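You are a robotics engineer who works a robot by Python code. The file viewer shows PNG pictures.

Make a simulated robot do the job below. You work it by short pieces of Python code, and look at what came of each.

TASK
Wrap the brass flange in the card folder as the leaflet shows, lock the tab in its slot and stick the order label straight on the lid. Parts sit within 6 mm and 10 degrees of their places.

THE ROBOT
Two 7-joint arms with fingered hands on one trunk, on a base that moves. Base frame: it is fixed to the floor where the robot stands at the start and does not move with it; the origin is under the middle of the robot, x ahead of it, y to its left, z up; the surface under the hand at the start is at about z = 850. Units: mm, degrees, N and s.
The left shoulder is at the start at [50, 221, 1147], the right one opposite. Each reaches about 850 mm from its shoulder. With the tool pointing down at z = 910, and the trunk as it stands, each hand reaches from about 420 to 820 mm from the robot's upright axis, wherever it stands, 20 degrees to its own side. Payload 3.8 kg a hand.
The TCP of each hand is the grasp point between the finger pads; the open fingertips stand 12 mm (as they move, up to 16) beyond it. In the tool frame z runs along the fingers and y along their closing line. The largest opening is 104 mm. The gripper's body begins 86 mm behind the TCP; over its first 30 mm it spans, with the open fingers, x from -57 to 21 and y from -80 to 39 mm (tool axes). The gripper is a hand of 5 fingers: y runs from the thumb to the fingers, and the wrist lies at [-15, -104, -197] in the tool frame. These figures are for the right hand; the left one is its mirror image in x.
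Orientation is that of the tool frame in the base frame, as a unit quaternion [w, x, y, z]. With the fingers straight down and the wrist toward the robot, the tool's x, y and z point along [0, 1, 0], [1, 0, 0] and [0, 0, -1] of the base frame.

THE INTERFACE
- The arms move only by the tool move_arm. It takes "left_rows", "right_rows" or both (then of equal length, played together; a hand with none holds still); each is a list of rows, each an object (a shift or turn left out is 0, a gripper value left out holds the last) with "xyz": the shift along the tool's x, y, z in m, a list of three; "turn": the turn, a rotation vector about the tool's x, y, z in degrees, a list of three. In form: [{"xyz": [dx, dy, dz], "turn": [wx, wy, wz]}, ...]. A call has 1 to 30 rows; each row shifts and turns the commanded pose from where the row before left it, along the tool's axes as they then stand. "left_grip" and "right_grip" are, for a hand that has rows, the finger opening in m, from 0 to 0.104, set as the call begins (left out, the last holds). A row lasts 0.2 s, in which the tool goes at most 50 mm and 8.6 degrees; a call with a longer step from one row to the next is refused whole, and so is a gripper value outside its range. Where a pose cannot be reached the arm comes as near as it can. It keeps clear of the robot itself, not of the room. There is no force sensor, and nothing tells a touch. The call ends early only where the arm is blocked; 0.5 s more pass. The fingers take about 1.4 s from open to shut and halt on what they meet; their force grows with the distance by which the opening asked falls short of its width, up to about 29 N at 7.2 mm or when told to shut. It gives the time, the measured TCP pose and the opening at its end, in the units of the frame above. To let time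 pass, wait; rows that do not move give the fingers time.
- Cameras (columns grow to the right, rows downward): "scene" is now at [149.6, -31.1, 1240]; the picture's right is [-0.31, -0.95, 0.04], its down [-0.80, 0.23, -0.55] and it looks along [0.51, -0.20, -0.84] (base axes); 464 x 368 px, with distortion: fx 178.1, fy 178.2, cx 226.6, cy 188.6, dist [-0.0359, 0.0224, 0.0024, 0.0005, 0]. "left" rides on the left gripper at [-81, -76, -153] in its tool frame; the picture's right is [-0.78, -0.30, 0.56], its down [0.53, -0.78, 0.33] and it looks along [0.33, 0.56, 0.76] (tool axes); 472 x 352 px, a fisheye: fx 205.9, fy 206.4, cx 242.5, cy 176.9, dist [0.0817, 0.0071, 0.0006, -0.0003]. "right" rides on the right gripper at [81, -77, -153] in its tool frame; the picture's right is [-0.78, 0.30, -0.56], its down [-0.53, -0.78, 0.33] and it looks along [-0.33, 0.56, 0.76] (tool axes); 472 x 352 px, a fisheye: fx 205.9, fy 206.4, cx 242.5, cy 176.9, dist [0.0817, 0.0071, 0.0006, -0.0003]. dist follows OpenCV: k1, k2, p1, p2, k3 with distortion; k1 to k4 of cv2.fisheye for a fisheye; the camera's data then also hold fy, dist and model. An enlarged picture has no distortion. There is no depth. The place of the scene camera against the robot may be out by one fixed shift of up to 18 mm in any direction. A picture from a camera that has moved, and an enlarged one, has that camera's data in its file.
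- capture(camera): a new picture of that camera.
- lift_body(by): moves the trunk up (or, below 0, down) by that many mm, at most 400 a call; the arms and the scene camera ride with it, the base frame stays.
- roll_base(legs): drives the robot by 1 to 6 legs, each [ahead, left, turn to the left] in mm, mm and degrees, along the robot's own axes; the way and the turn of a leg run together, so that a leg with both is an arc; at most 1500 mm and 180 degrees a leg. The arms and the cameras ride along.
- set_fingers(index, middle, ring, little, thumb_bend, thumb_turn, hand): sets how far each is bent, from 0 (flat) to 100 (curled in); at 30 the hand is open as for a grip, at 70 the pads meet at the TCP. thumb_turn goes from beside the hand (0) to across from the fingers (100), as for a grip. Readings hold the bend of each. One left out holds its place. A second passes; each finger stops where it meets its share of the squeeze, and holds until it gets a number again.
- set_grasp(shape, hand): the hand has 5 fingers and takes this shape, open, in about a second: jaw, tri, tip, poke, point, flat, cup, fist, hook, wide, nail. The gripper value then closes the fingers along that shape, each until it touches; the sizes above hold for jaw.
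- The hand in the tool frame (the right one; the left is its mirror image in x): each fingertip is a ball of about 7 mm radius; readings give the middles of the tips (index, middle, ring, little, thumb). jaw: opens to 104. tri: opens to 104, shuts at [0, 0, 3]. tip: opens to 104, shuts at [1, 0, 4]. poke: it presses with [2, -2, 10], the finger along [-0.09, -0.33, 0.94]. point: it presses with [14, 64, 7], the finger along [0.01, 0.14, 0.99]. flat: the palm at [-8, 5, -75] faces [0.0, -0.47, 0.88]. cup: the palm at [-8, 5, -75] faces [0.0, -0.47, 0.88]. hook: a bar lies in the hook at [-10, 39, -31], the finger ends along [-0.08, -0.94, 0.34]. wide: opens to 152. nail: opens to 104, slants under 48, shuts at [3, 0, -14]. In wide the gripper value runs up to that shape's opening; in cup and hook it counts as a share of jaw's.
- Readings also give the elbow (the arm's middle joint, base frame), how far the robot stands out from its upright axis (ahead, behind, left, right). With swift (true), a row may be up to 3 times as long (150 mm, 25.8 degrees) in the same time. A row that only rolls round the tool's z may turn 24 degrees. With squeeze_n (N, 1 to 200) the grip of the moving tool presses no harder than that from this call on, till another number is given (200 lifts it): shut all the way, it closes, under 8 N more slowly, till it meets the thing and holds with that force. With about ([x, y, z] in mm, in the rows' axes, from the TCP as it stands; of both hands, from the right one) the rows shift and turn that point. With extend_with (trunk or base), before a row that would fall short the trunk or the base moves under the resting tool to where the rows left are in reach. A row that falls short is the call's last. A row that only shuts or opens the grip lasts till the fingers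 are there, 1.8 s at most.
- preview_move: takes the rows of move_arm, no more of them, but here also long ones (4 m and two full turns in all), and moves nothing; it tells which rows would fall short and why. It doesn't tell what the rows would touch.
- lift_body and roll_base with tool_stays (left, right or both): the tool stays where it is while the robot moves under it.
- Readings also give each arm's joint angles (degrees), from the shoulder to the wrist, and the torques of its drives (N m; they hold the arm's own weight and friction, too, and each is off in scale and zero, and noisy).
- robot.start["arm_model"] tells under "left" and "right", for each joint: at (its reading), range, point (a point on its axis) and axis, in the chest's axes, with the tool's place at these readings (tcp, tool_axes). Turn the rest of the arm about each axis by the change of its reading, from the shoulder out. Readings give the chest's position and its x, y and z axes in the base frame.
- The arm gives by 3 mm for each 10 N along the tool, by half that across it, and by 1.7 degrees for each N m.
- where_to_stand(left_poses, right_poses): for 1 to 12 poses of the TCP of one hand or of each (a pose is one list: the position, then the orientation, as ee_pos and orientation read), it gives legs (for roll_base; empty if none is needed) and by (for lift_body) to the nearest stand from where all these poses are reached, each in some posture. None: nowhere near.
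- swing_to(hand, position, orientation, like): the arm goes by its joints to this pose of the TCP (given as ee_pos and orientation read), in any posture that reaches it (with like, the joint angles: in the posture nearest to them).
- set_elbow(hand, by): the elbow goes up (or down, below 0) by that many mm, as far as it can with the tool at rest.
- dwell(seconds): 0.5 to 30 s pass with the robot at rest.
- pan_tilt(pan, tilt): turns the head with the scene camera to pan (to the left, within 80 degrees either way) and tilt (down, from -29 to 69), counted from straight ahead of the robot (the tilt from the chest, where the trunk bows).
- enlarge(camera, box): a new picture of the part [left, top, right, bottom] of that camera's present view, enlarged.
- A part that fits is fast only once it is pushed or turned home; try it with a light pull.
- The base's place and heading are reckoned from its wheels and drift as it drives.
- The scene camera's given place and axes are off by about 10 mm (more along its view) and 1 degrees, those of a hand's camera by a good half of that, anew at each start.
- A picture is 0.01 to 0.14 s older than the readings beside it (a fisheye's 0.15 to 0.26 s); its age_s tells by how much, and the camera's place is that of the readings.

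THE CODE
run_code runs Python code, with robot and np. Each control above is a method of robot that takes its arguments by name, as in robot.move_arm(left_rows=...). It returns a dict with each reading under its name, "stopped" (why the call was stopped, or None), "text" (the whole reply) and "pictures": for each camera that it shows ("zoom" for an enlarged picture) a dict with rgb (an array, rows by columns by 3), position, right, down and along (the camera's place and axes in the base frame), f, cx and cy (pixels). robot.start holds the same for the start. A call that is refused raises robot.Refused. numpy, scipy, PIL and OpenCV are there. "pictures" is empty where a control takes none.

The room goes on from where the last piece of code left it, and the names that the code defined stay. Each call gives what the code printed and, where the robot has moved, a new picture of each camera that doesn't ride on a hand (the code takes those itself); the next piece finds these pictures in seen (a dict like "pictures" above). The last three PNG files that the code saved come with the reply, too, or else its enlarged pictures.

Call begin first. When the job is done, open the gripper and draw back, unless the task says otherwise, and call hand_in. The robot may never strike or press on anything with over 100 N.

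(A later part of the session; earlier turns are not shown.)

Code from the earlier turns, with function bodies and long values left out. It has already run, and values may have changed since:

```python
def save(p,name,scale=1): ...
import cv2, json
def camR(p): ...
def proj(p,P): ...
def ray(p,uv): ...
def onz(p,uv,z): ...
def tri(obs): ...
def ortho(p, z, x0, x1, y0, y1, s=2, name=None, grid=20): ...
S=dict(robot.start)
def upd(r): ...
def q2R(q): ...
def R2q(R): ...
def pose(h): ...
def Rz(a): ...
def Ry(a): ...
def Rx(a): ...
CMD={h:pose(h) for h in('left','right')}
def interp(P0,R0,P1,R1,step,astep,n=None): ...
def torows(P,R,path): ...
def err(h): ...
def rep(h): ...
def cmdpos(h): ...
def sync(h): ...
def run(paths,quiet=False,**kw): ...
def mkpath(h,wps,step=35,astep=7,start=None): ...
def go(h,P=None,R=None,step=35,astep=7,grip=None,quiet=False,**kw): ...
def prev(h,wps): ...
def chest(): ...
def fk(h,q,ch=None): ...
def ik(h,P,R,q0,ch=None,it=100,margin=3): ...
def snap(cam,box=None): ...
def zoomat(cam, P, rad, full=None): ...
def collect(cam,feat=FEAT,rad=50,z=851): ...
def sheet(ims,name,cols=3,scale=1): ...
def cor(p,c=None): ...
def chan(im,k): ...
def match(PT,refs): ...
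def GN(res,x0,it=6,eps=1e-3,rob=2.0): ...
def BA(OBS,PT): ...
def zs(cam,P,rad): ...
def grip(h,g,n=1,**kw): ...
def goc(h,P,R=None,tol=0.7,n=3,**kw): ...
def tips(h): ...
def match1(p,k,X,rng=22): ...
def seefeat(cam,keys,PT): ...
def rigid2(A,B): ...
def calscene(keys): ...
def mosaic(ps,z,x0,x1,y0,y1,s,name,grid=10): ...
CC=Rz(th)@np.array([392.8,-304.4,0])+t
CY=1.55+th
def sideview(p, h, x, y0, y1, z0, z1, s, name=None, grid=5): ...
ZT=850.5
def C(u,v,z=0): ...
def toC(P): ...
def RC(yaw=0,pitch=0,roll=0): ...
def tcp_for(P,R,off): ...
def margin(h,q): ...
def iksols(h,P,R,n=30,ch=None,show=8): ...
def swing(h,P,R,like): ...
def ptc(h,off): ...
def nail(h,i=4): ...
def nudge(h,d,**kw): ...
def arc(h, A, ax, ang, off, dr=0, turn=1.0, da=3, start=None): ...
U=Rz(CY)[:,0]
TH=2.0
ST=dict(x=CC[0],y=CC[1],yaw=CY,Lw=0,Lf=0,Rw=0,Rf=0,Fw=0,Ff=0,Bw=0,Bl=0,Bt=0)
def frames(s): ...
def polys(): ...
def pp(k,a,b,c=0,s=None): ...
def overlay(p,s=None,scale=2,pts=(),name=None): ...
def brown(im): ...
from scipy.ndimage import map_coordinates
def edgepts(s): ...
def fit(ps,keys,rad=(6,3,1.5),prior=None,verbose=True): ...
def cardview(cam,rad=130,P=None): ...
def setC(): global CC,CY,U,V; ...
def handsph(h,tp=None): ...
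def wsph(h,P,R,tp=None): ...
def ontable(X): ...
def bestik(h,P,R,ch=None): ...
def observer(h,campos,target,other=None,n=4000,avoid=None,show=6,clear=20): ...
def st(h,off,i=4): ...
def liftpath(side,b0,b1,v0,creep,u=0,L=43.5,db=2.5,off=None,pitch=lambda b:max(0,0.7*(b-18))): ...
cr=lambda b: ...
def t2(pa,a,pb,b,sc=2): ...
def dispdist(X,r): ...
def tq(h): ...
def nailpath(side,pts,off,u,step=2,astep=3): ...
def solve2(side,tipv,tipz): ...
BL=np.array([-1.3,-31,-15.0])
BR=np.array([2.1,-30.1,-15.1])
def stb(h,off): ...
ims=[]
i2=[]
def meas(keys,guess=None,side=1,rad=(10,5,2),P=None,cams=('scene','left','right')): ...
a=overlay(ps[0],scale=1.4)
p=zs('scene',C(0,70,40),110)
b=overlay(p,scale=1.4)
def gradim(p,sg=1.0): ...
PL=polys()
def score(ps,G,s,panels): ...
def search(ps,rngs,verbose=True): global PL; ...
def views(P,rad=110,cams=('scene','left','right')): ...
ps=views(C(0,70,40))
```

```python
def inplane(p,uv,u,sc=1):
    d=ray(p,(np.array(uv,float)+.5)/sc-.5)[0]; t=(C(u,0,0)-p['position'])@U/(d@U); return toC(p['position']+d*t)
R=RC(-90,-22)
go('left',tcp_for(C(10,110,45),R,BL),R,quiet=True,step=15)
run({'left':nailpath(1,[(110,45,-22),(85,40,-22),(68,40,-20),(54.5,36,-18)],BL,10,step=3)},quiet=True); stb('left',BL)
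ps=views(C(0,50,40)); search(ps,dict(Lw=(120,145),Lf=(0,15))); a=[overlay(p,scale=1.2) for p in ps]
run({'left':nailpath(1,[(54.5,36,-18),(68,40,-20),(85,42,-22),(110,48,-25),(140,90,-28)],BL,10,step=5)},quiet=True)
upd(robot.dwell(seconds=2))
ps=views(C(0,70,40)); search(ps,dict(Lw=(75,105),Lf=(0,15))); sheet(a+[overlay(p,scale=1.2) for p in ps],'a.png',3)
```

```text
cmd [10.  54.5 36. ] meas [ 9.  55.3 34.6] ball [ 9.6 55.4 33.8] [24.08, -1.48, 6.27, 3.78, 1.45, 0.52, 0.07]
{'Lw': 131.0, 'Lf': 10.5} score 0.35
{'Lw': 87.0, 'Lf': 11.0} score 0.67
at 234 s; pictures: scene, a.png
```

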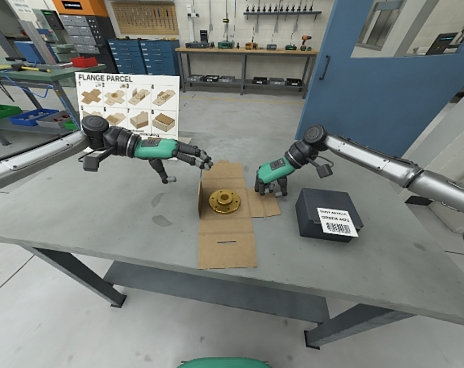

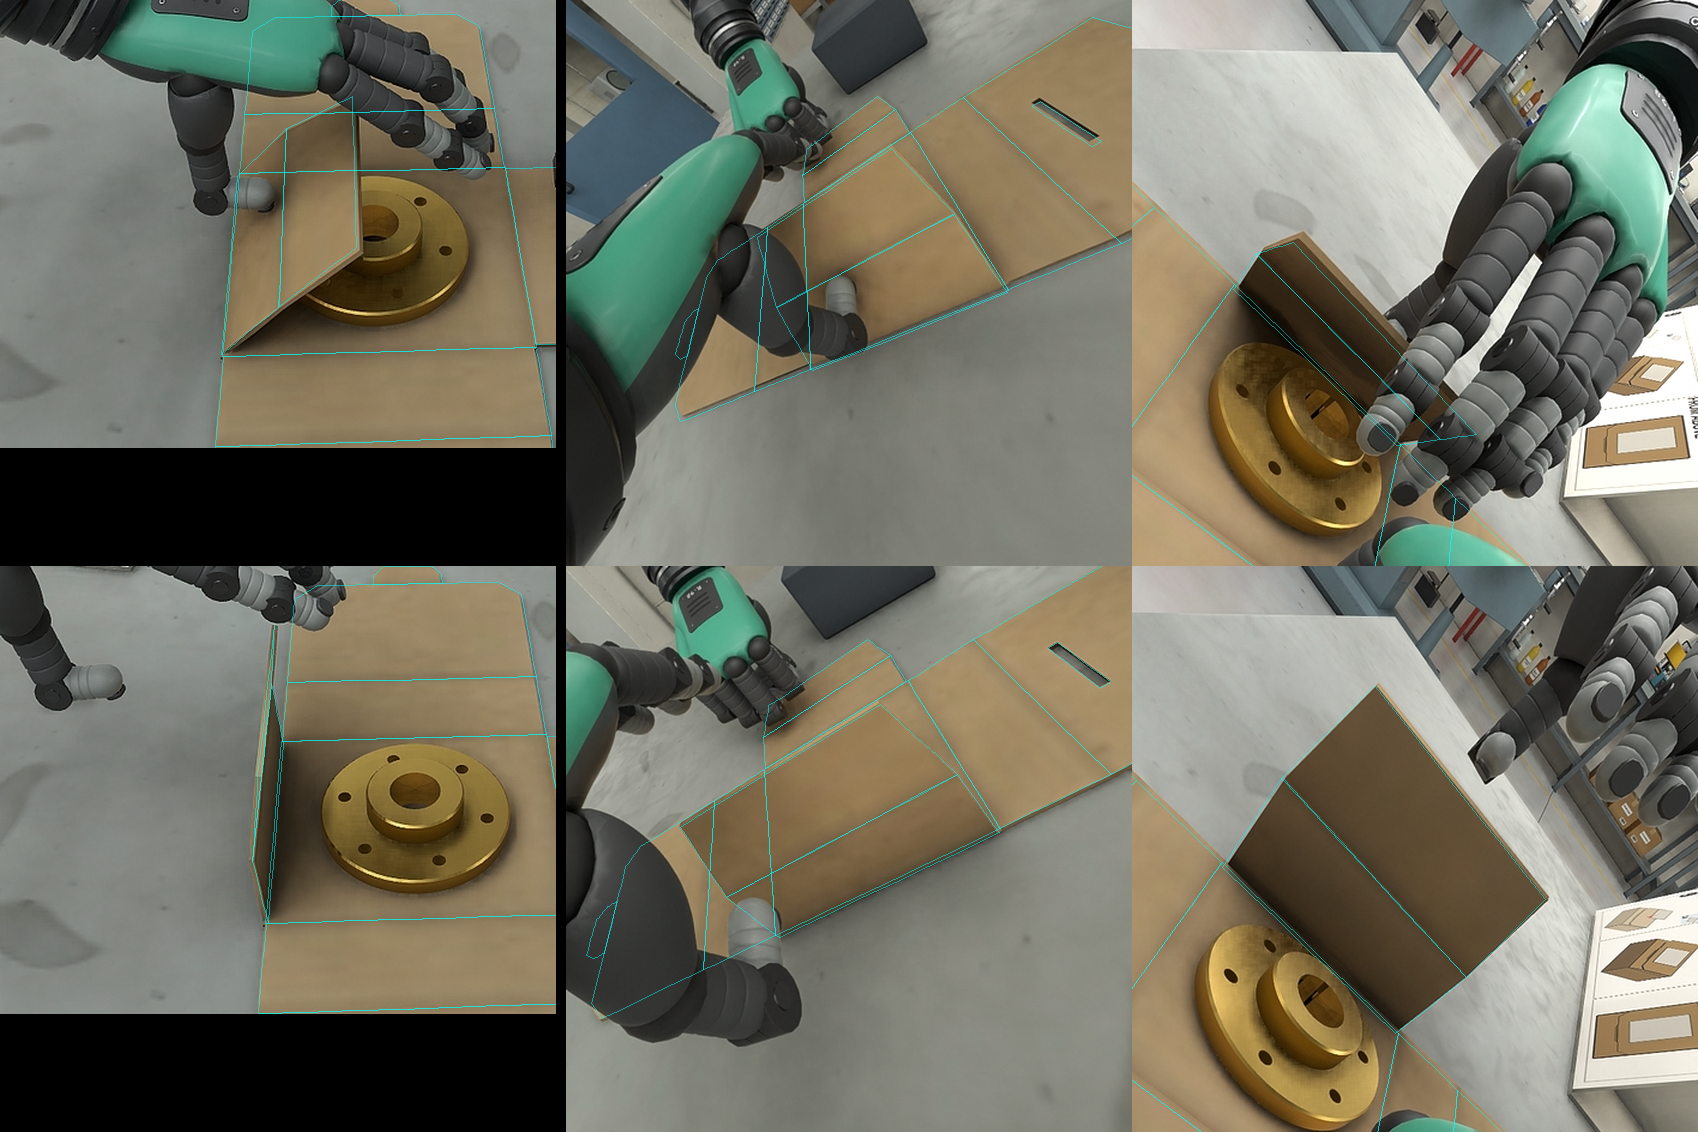

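```python
go('left',C(0,120,190),RC(-50,0),quiet=True)
upd(robot.set_grasp(shape='poke',hand='left')); upd(robot.dwell(seconds=1)); print(S['left_fingertips'],S['left_bend'])
PKL=np.array(S['left_fingertips'][0]); Rp=RC(-10,5)
def panelpts(s=None,ks=None,d=7):
    F=frames(s or ST); out=[]
    for k,pl in polys().items():
        if ks is not None and k not in ks: continue
        o,e1,e2,n=F[k]; pl=np.array(pl); a0,a1=pl[:,0].min(),pl[:,0].max(); half=pl[:len(pl)//2]
        for a in np.linspace(a0,a1,int((a1-a0)/d)+2):
            w=np.interp(a,half[:,0],half[:,1])
            for b in np.linspace(-w,w,int(2*w/d)+2): out.append(o+e1*a+e2*b)
    return np.array(out)
def clear(h,P,R,ks=None,s=None,skip=()):
    X,r=wsph(h,P,R); keep=[i for i in range(len(r)) if i-len(r) not in skip and i not in skip]; X,r=X[keep],r[keep]
    D=np.linalg.norm(X[:,None]-panelpts(s,ks)[None],axis=2).min(1)-r
    o='left' if h=='right' else 'right'; Y,q=wsph(o,*CMD[o])
    return dict(card=round(D.min()),i=keep[D.argmin()],table=round((X[:,2]-r-ZT).min()),disp=round(dispdist(X,r)),other=round((np.linalg.norm(X[:,None]-Y[None],axis=2)-r[:,None]-q[None]).min()))
Pp=tcp_for(C(17,0,24+7),Rp,PKL); print(clear('left',Pp,Rp,['Lw','Lf']))
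go('left',Pp+[0,0,130],Rp,quiet=True); go('left',Pp+[0,0,6],Rp,step=20); t0=tq('left')
def stp(h,off): print('cmd',np.round(toC(CMD[h][0]+CMD[h][1]@off),1),'meas',ptc(h,off),'tip',toC(tips(h)[0]),S[h+'_joint torques'])
for i in range(9):
    nudge('left',[0,0,-2]); stp('left',PKL)
    if t0[0]-tq('left')[0]>6.5: break
save(zs('scene',C(0,0,40),110),'a.png',2)
```

```text
[[-2.5, 1.2, 3.4], [8.6, -3.7, -46.9], [25.8, -7.1, -54.7], [37.7, -8.8, -62.3], [-5.9, -3.4, -41.5]] [71.0, 93.0, 95.0, 96.0, 100.0, 100.0]
{'card': 21, 'i': 30, 'table': 22, 'disp': 158, 'other': 73}
left pos [ 408.  -288.7  891.5] err [-1.9  0.   0.5] [ 0.1 -0.  -0.1] gap 0.1 q [  99.8   25.2 -100.9   94.    60.8  -66.1   69.9] t 242.9
cmd [17.  0. 35.] meas [17.1  0.5 35.2] tip [17.1  0.5 35.2] [24.03, -1.22, 6.56, -0.55, -0.73, 0.23, -0.06]
cmd [17.  0. 33.] meas [17.  -0.1 35.4] tip [17.  -0.1 35.4] [23.62, -0.79, 6.93, -0.22, -0.84, 0.29, -0.02]
cmd [17.  0. 31.] meas [17.1  1.1 31.3] tip [14.4  1.7 31.7] [22.5, -1.63, 6.43, -0.51, -0.66, 0.19, -0.05]
cmd [17.  0. 29.] meas [18.4 -0.1 30.4] tip [15.7  0.2 32.5] [21.88, -0.67, 6.16, -0.16, -0.21, -0.01, 0.0]
cmd [17.  0. 27.] meas [18.6 -0.3 30.8] tip [16.7  0.1 32.2] [18.78, -0.65, 3.77, 0.18, 0.07, -0.13, -0.11]
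cmd [17.  0. 25.] meas [19.1  0.6 31.3] tip [16.2  0.6 33.3] [15.94, -1.14, 3.73, 1.15, 0.7, 0.08, -0.13]
at 247 s; pictures: scene, a.png
```

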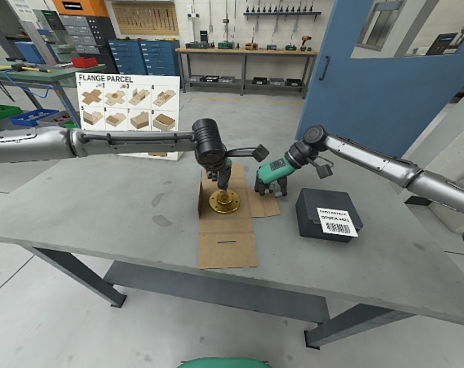

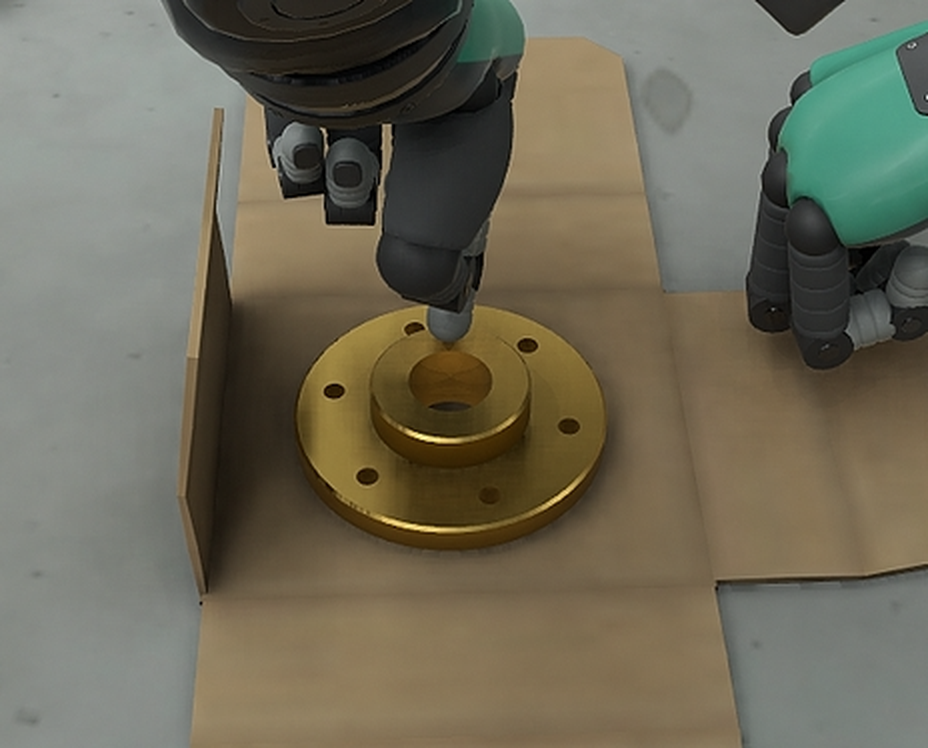

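```python
NR=np.array([2.1,-26.1,-5.6])
for p_,z_,yw in ((-18,3.5,0),(-24,6,0),(-30,8,0),(-30,8,10),(-32,30,0),(-28,14,0)):
    R=RC(90+yw,p_); P=tcp_for(C(17,-151,z_),R,NR); print(p_,z_,yw,clear('right',P,R,['Lw']),'cam',P+R@[81,-82,-163],'wrist',P+R@[-15,-104,-197])
print(prev('right',[(tcp_for(C(17,-151,8),RC(90,-30),NR),RC(90,-30))]))
st('right',NR)
save(zs('scene',[345,-540,980],80),'a.png',2)
```

```text
-18 3.5 0 {'card': 169, 'i': 4, 'table': 1, 'disp': 25, 'other': 77} cam [ 342.3 -547.2  986.4] wrist [ 439.6 -574.6 1012. ]
-24 6 0 {'card': 174, 'i': 4, 'table': 0, 'disp': 21, 'other': 81} cam [ 342.9 -560.5  977.6] wrist [ 440.3 -590.3  999.7]
-30 8 0 {'card': 180, 'i': 4, 'table': -2, 'disp': 15, 'other': 86} cam [ 343.4 -572.5  966.9] wrist [ 440.9 -604.5  985.3]
-30 8 10 {'card': 173, 'i': 16, 'table': -2, 'disp': 15, 'other': 79} cam [ 367.2 -583.3  966.9] wrist [ 468.7 -597.8  985.3]
-32 30 0 {'card': 185, 'i': 4, 'table': 19, 'disp': 23, 'other': 84} cam [ 343.6 -576.2  984.4] wrist [ 441.  -608.8 1001.5]
-28 14 0 {'card': 178, 'i': 4, 'table': 5, 'disp': 20, 'other': 84} cam [ 343.3 -568.7  977.2] wrist [ 440.7 -600.   996.9]
every row is in reach
right fingertips at the last pose, as now bent (base frame): [[413.0, -450.0, 914.0], [427.0, -443.0, 905.0], [444.0, -450.0, 912.0], [455.0, -453.0, 916.0], [418.0, -451.0, 864.0]]
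cmd [  16.9 -157.6   -4. ] meas [  17.1 -158.4   -1.1] nail [  18.7 -159.9   -0.6] [14.12, -0.84, 6.0, 2.15, 0.67, 0.14, -0.19]
at 247 s; pictures: scene, a.png
```

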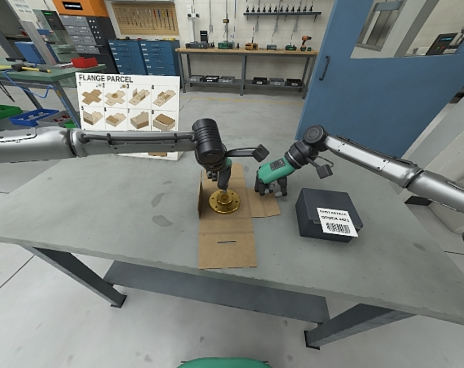

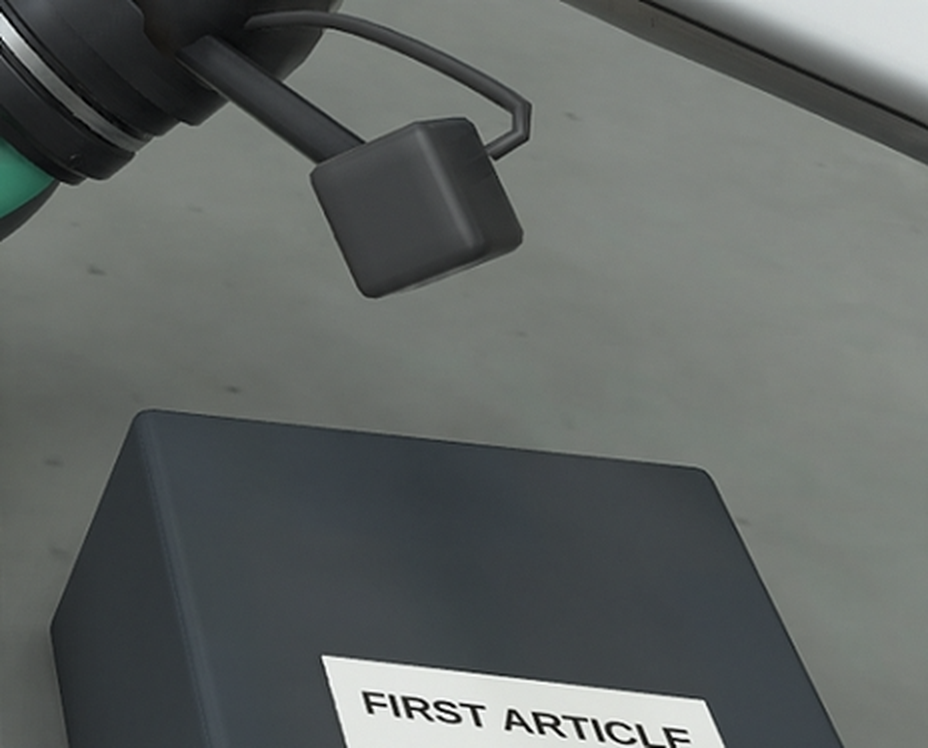

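```python
run({'right':nailpath(-1,[(157.6,-4,0),(155,-3.2,0),(152,-3,0)],NR,17,step=1.5)},quiet=True); st('right',NR)
ims=[];i2=[]
for seg in ([(152,-3,0),(152,0.5,-8),(151.8,3.5,-18),(151,8,-27)],[(151,8,-27),(150.5,12,-26),(149.5,16,-23)]):
    run({'right':nailpath(-1,seg,NR,17)},quiet=True); st('right',NR)
    ims.append(overlay(zs('scene',C(-20,-130,10),30),scale=1.4)); i2.append(zs('right',pose('right')[0]+pose('right')[1]@NR,15))
sheet(ims+i2,'a.png',2)
```

```text
cmd [  17. -152.   -3.] meas [  17.9 -155.2   -0.9] nail [  19.  -157.9   -2.3] [13.66, -3.81, 6.67, 4.14, 1.61, 0.66, -0.13]
cmd [  17. -151.    8.] meas [  17.1 -153.6    8. ] nail [  18.8 -154.4    6.4] [16.1, -0.92, 6.84, 4.8, 1.59, -0.22, -0.14]
cmd [  17.  -149.5   16. ] meas [  15.7 -152.5   17.6] nail [  17.4 -153.4   16.2] [16.67, -1.69, 7.02, 4.25, 1.55, -0.05, -0.16]
at 253 s; pictures: scene, a.png
```

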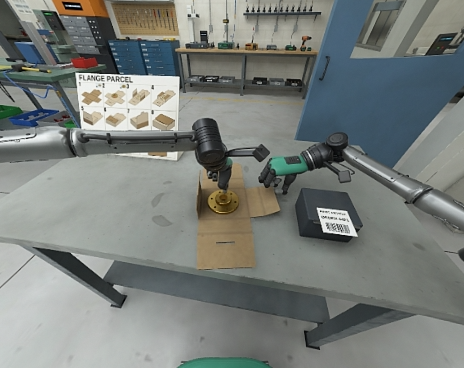

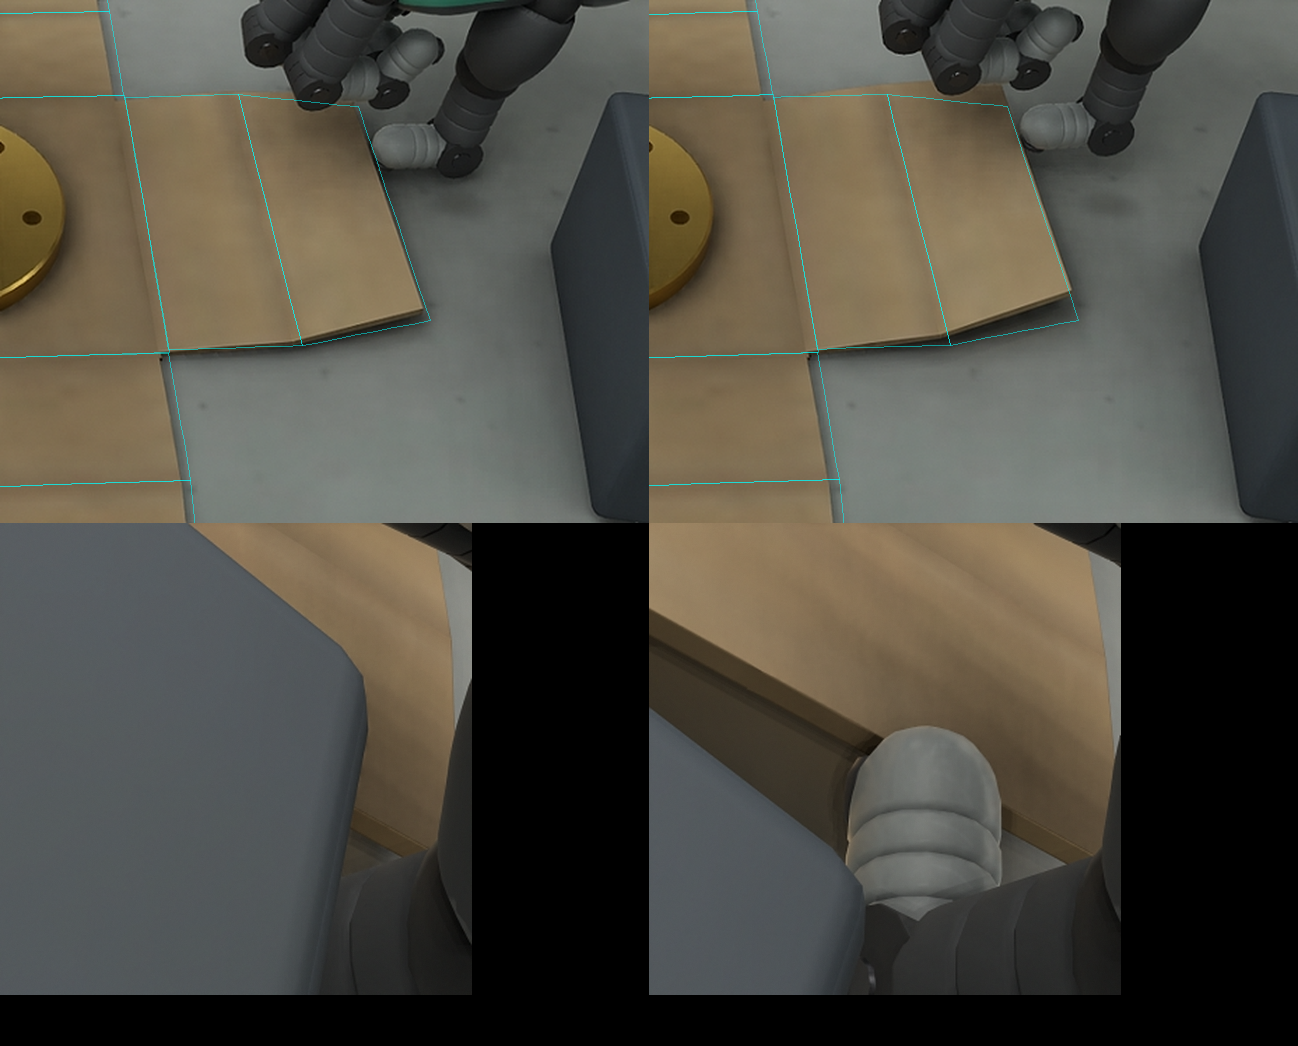

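```python
ims=[];i2=[]
for seg in ([(149.5,16,-23),(144.3,26.8,-15),(139,36.6,-7)],[(139,36.6,-7),(132.3,44,3),(127,46,12)]):
    run({'right':nailpath(-1,seg,NR,17)},quiet=True); st('right',NR)
    ims.append(overlay(zs('scene',C(-20,-120,20),30),scale=1.4)); i2.append(zs('right',pose('right')[0]+pose('right')[1]@NR,15))
sheet(ims+i2,'a.png',2)
```

```text
cmd [  17.  -139.    36.6] meas [  17.6 -143.1   36.8] nail [  17.1 -145.5   34.8] [16.68, -2.58, 7.8, 3.09, 1.19, 0.69, -0.18]
cmd [  17. -127.   46.] meas [  16.2 -127.6   46.6] nail [  18.  -128.2   46.6] [17.99, 1.04, 8.27, 1.18, 0.25, 0.27, -0.27]
at 258 s; pictures: scene, a.png
```

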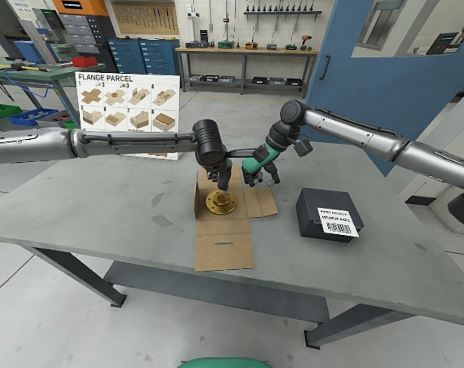

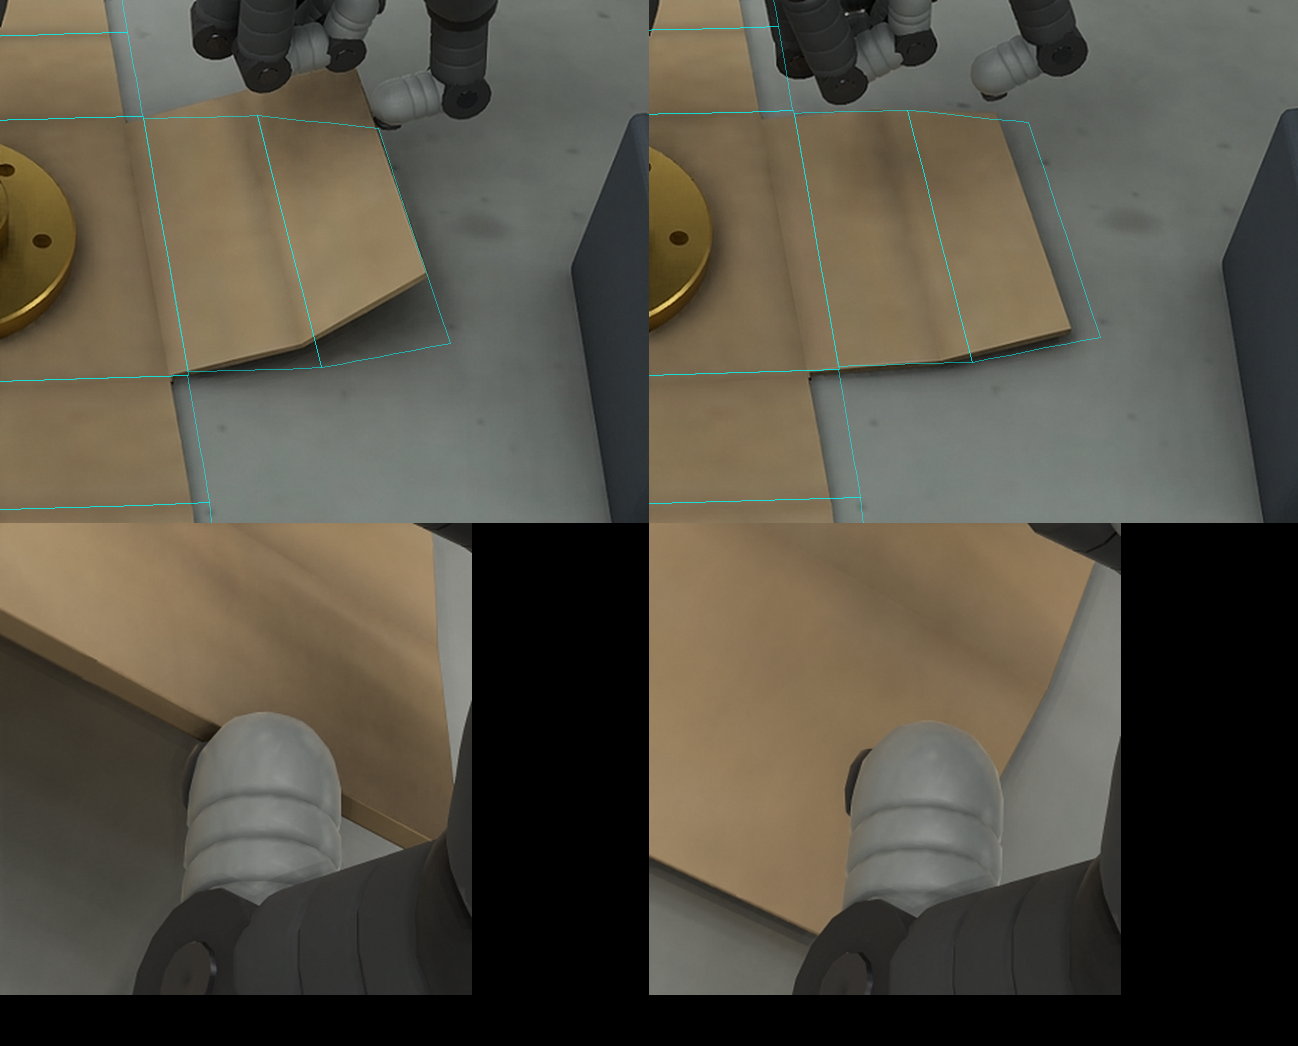

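```python
go('right',tcp_for(C(17,-175,90),RC(90,0),NR),RC(90,0),quiet=True)
stp('left',PKL)
nudge('left',[0,0,12],step=3); nudge('left',[0,0,130],step=25)
go('left',C(0,150,190),RC(-50,0),quiet=True); upd(robot.dwell(seconds=0.6))
ST['y']+=11; ST['Rf']=4
ps=[cardview('scene',170),cardview('left',170),cardview('right',150)]
fit(ps,['x','y','yaw','Rw','Rf']); setC(); overlay(ps[0],name='a.png')
def flange(p,name=None):
    X=np.array([ST['x'],ST['y']]); im=ortho(p,ZT+24.5,X[0]-40,X[0]+40,X[1]-40,X[1]+40,8,name,grid=10)
    return im
flange(ps[0],'b.png'); print(CC,CY, toC(pp('Rf',44,0)))
```

```text
cmd [17.  0. 25.] meas [18.8  1.2 27.6] tip [ 9.   1.6 33.6] [21.38, -0.74, 4.95, -0.2, -0.17, -0.04, -0.13]
{'x': (390.5, 0.0), 'y': (-281.0, 0.0), 'yaw': (3.5, 0.0), 'Rw': (1.0, 0.3), 'Rf': (11.1, 0.7)} n 515 med 0.5
[ 390.5 -281.     0. ] 3.517861402001521 [   0.  -158.2   11. ]
at 264 s; pictures: scene, a.png, b.png
```

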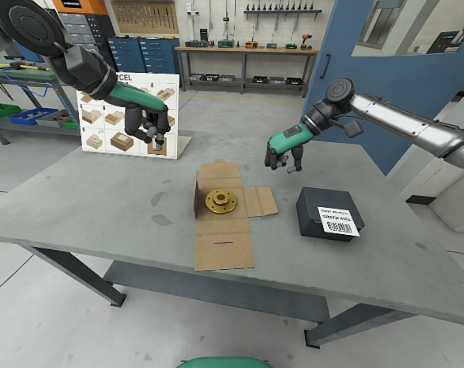

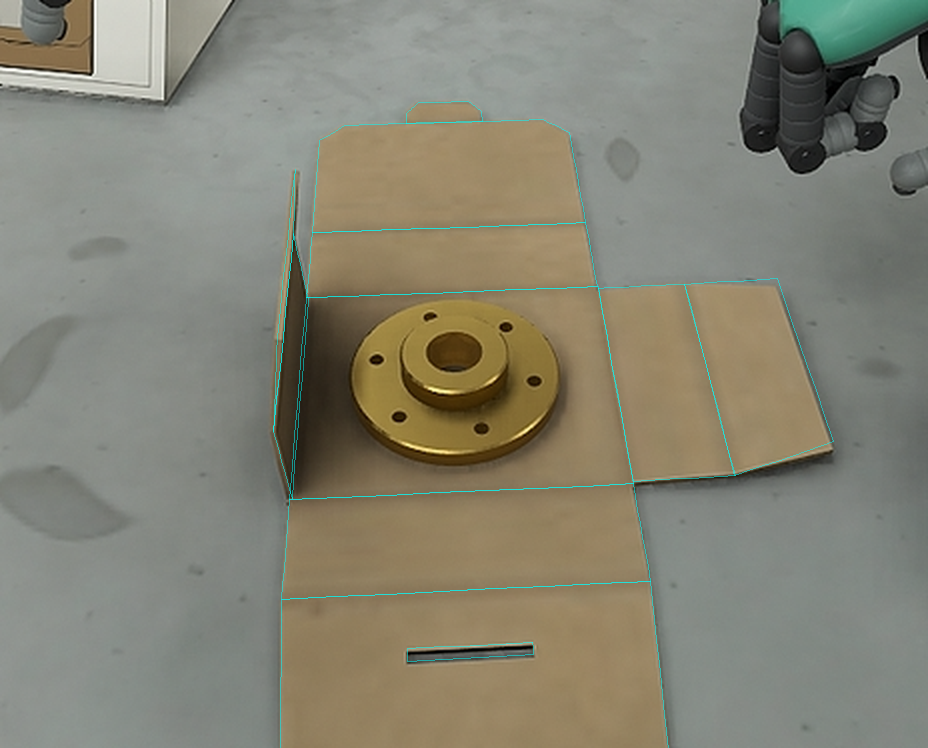

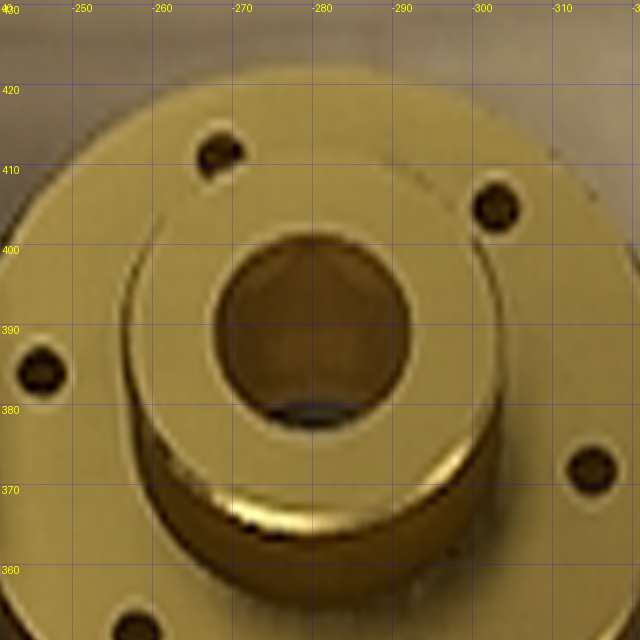

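```python
ps=[zs('scene',C(-20,-130,10),30),zs('right',C(0,-130,10),70),zs('left',C(0,-130,10),70)]
search(ps,dict(Rw=(0,5),Rf=(0,15))); print(toC(pp('Rf',44,0)))
overlay(ps[0],name='a.png'); overlay(ps[1],name='b.png')
```

```text
{'Rw': 2.0, 'Rf': 7.5} score 0.52
[   0.  -158.6    9.8]
at 264 s; pictures: a.png, b.png
```

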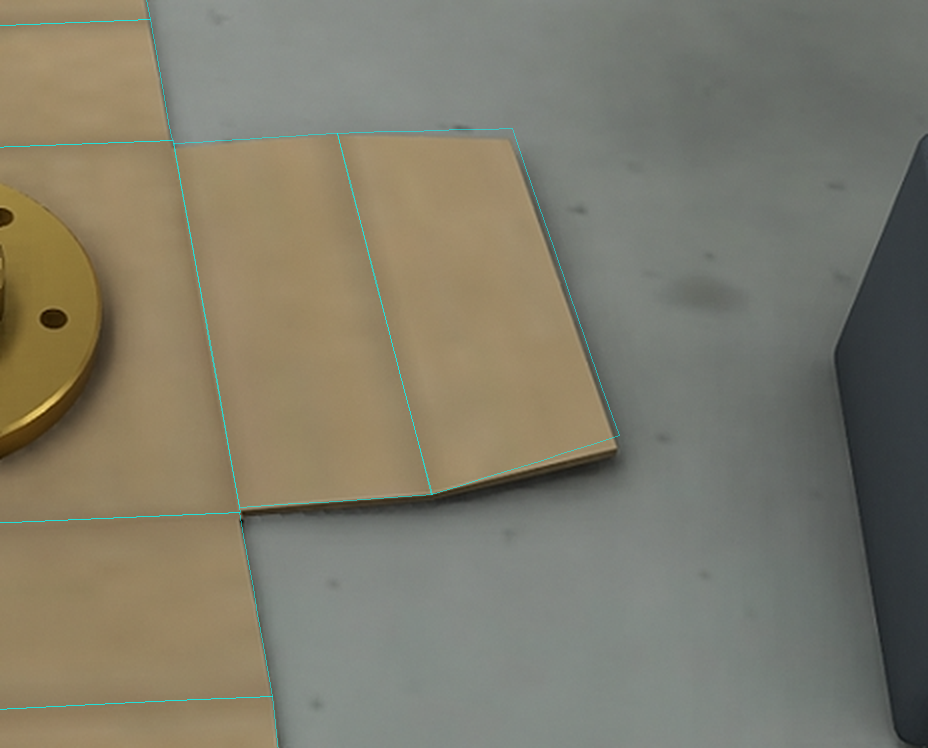

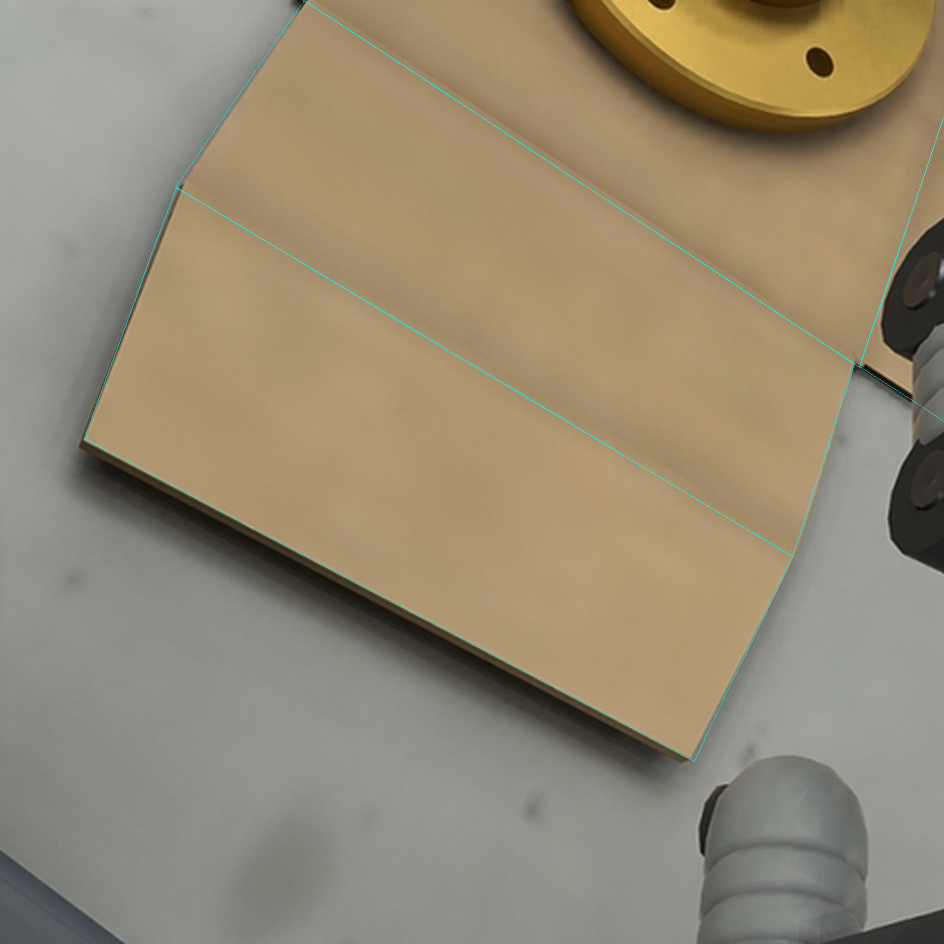

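```python
ST['Rw']=1; ST['Rf']=3.5
R=RC(90,12)
go('right',tcp_for(C(0,-174,30),R,BR),R,quiet=True)
print(clear('right',tcp_for(C(0,-174,8),R,BR),R,['Rw','Rf']),clear('right',tcp_for(C(0,-155,21),RC(90,-28),BR),RC(90,-28),['Lw']))
go('right',tcp_for(C(0,-172,7),R,BR),R,step=6,quiet=True); stb('right',BR)
ims=[];i2=[]
for seg in ([(172,7,12),(161,7,12)],[(161,7,12),(159.5,11,0),(157.5,16,-14)],[(157.5,16,-14),(154,22,-28)]):
    run({'right':nailpath(-1,seg,BR,0)},quiet=True); stb('right',BR)
    ims.append(overlay(zs('scene',C(-10,-140,20),30),scale=1)); i2.append(zs('right',tips('right')[4],15))
sheet(ims+i2,'a.png',3)
```

```text
{'card': 0, 'i': 10, 'table': -1, 'disp': 22, 'other': 246} {'card': 174, 'i': 10, 'table': 6, 'disp': 16, 'other': 247}
cmd [  -0. -172.    7.] meas [   1.3 -173.9    9.3] ball [   3.1 -174.5    9.2] [15.92, 0.35, 8.12, 1.0, 0.14, 0.27, -0.28]
cmd [   0. -161.    7.] meas [  -0.1 -162.1    9.6] ball [   0.6 -163.3    8.4] [14.16, -1.2, 6.53, 1.51, 0.53, 0.33, -0.22]
cmd [   0.  -157.5   16. ] meas [   0.9 -156.1   16.6] ball [   1.6 -156.6   15. ] [15.9, 0.74, 8.43, 2.53, 0.98, 0.22, -0.25]
cmd [  -0. -154.   22.] meas [   0.4 -154.9   24.1] ball [   1.1 -155.    22.4] [15.69, 1.46, 8.14, 2.75, 1.08, -0.05, -0.27]
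at 272 s; pictures: scene, a.png
```

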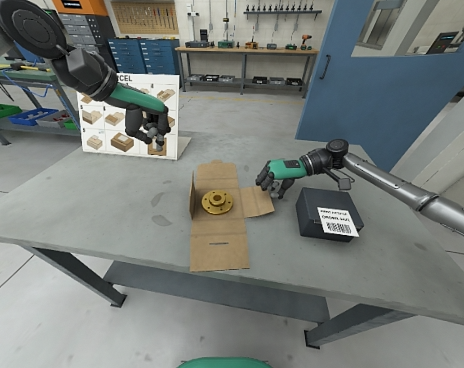

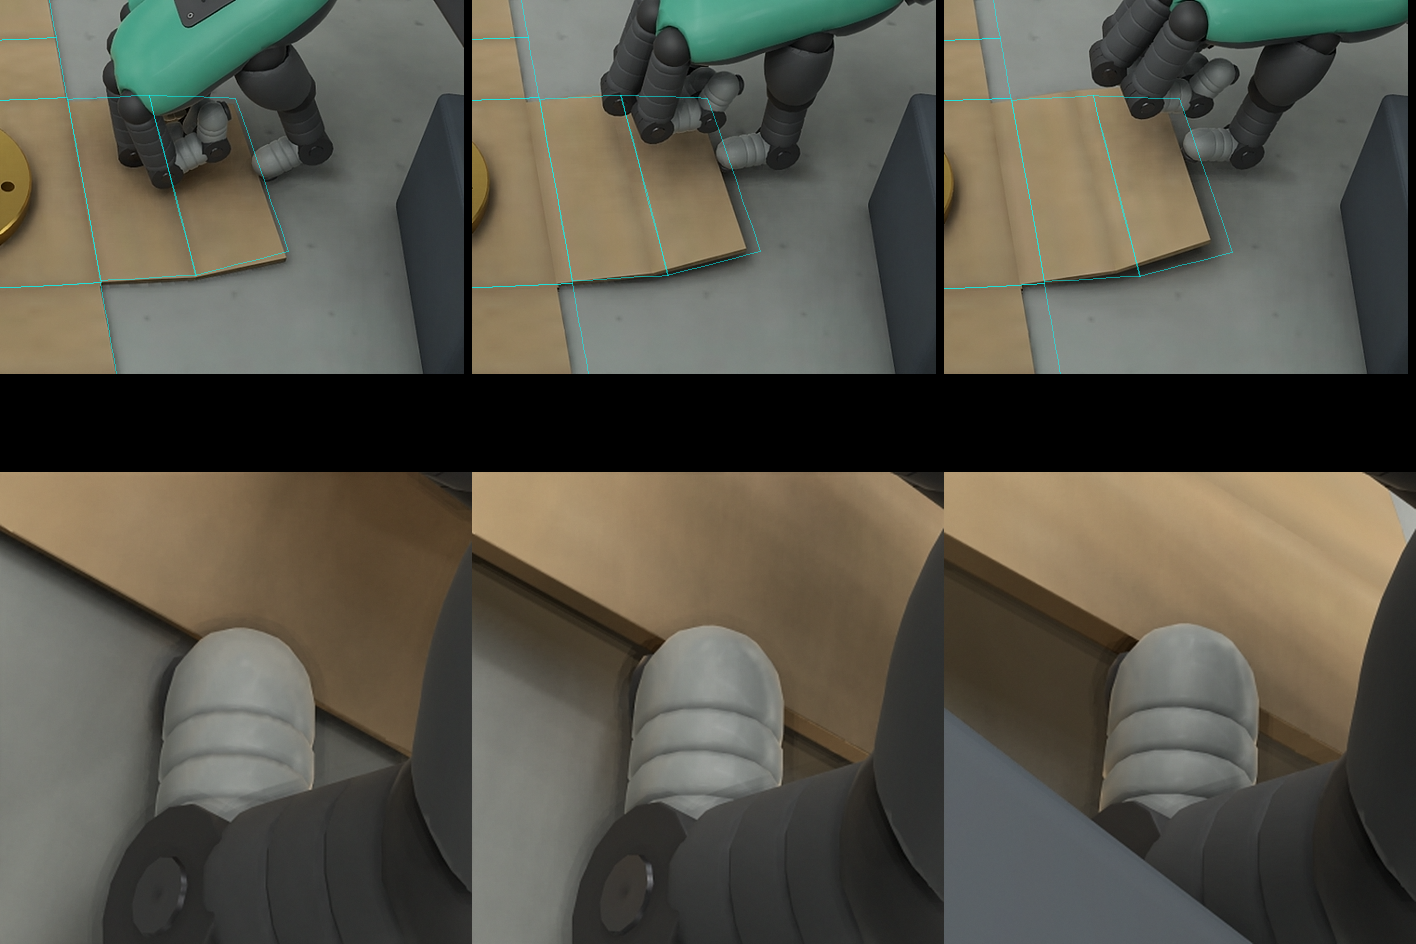

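```python
ST['y']+=11; ST['Rw']=6; ST['Rf']=5
ps=[cardview('scene',170),cardview('left',170)]
fit(ps,['x','y','yaw','Rw','Rf']); setC(); st('right',NR)
c=toC(CMD['right'][0]+CMD['right'][1]@NR); cur=(-c[1],c[2],-28); uR=c[0]
ims=[];i2=[]
for a,rr,pt in ((19,81.5,-10),(29,79,6),(39,75.5,22)):
    nxt=(72+rr*np.cos(np.radians(a)),2+rr*np.sin(np.radians(a)),pt)
    run({'right':nailpath(-1,[cur,nxt],NR,uR)},quiet=True); st('right',NR); cur=nxt
    ims.append(overlay(zs('scene',C(-10,-120,30),30),scale=1)); i2.append(zs('right',tips('right')[4],15))
sheet(ims+i2,'a.png',3)
```

```text
{'x': (389.4, 0.1), 'y': (-270.8, 0.0), 'yaw': (3.6, 0.0), 'Rw': (7.3, 0.4), 'Rf': (11.9, 1.0)} n 321 med 0.65
cmd [   0.3 -156.3   15.5] meas [   0.7 -157.1   17.6] nail [   1.4 -157.3   15.9] [15.69, 1.46, 8.14, 2.75, 1.08, -0.05, -0.27]
cmd [   0.3 -149.1   28.5] meas [   0.8 -147.8   27.7] nail [   2.4 -147.5   26.8] [15.99, 1.17, 8.39, 1.71, 0.58, 0.28, -0.27]
cmd [   0.3 -141.1   40.3] meas [  -0.4 -142.7   41.1] nail [   1.2 -142.6   40.1] [16.81, 0.15, 8.68, 1.01, 0.39, 0.18, -0.29]
cmd [   0.3 -130.7   49.5] meas [   1.5 -130.6   50.6] nail [   3.1 -130.7   49.6] [17.9, -0.26, 8.21, 0.36, 0.04, 0.06, -0.19]
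at 278 s; pictures: scene, a.png
```

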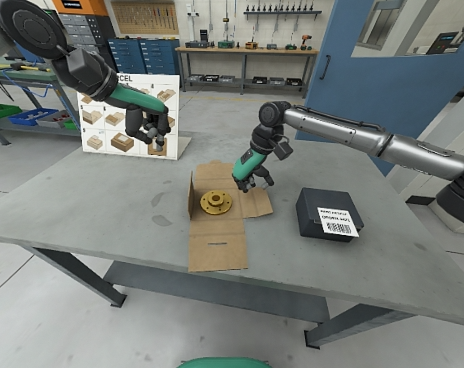

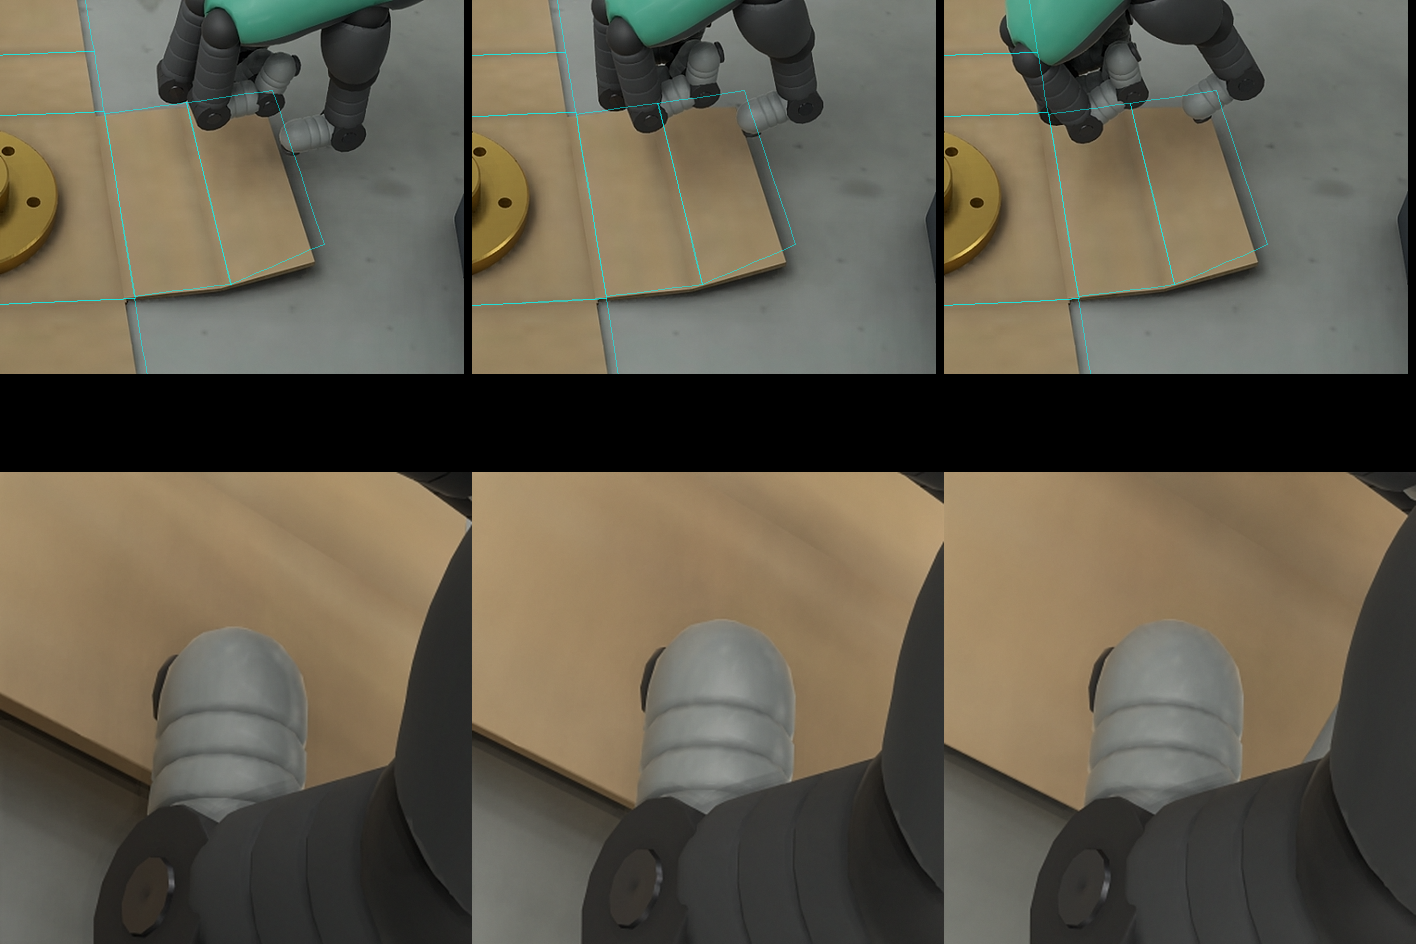

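```python
go('right',tcp_for(C(0,-180,70),RC(90,0),NR),RC(90,0),quiet=True)
ST['y']+=4; ST['Rw']=4; ST['Rf']=4
ps=[cardview('scene',170),cardview('left',170),cardview('right',150)]
fit(ps,['x','y','yaw']); setC()
p=zs('scene',C(-30,-130,10),30); search([p],dict(Rw=(0,7.5),Rf=(0,15))); print(toC(pp('Rf',44,0))); overlay(p,name='a.png')
```

```text
{'x': (389.0, 0.0), 'y': (-265.8, 0.0), 'yaw': (3.7, 0.0)} n 466 med 0.48
{'Rw': 4.5, 'Rf': 3.0} score 0.68
[   0.  -158.7   10.1]
at 279 s; pictures: scene, a.png
```

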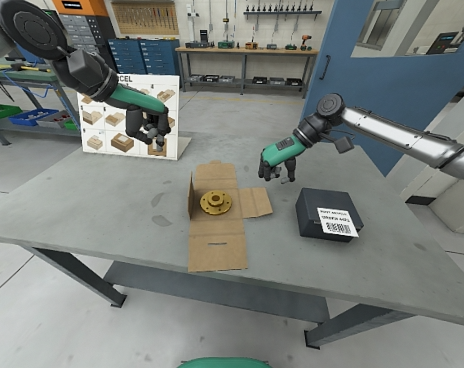

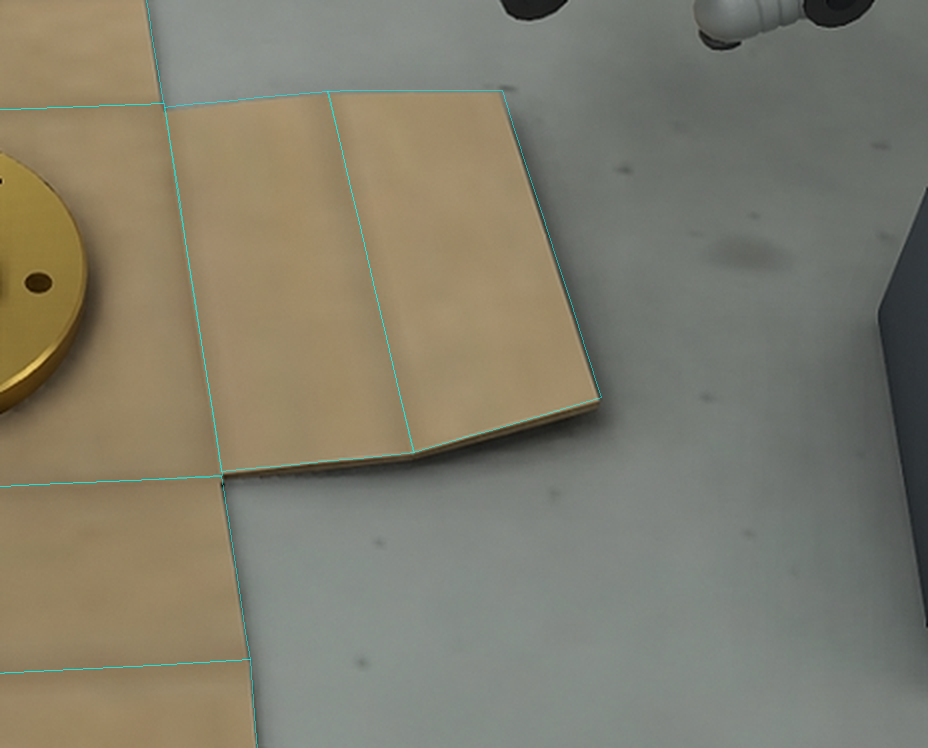

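```python
R=RC(90,3)
go('right',tcp_for(C(0,-174,30),R,BR),R,quiet=True)
go('right',tcp_for(C(0,-172,5.5),R,BR),R,step=6,quiet=True); stb('right',BR)
ims=[];i2=[]
for seg in ([(172,5.5,3),(161.5,5.5,3)],[(161.5,5.5,3),(160,12,-12),(156.5,20,-30)],[(156.5,20,-30),(149,29,-33)]):
    run({'right':nailpath(-1,seg,BR,0)},quiet=True); stb('right',BR)
    ims.append(overlay(zs('scene',C(-10,-140,20),30),scale=1)); i2.append(zs('right',tips('right')[4],15))
sheet(ims+i2,'a.png',3)
```

```text
cmd [   0.  -172.     5.5] meas [   0.7 -169.     7.9] ball [   1.4 -169.     8.1] [14.92, 0.73, 6.58, 1.47, 0.13, 0.24, -0.22]
cmd [   0.  -161.5    5.5] meas [   0.3 -162.8    9. ] ball [   1.4 -165.1    8.9] [13.71, -1.75, 6.5, 1.87, 0.74, 0.53, -0.22]
cmd [  -0.  -156.5   20. ] meas [   0.7 -155.8   19.7] ball [   2.  -156.4   18.2] [16.41, 2.27, 7.47, 3.12, 0.92, 0.05, -0.22]
cmd [   0. -149.   29.] meas [  -0.  -148.    30.4] ball [   1.3 -148.5   28.9] [16.16, 2.43, 7.87, 3.39, 1.05, -0.11, -0.16]
at 288 s; pictures: scene, a.png
```

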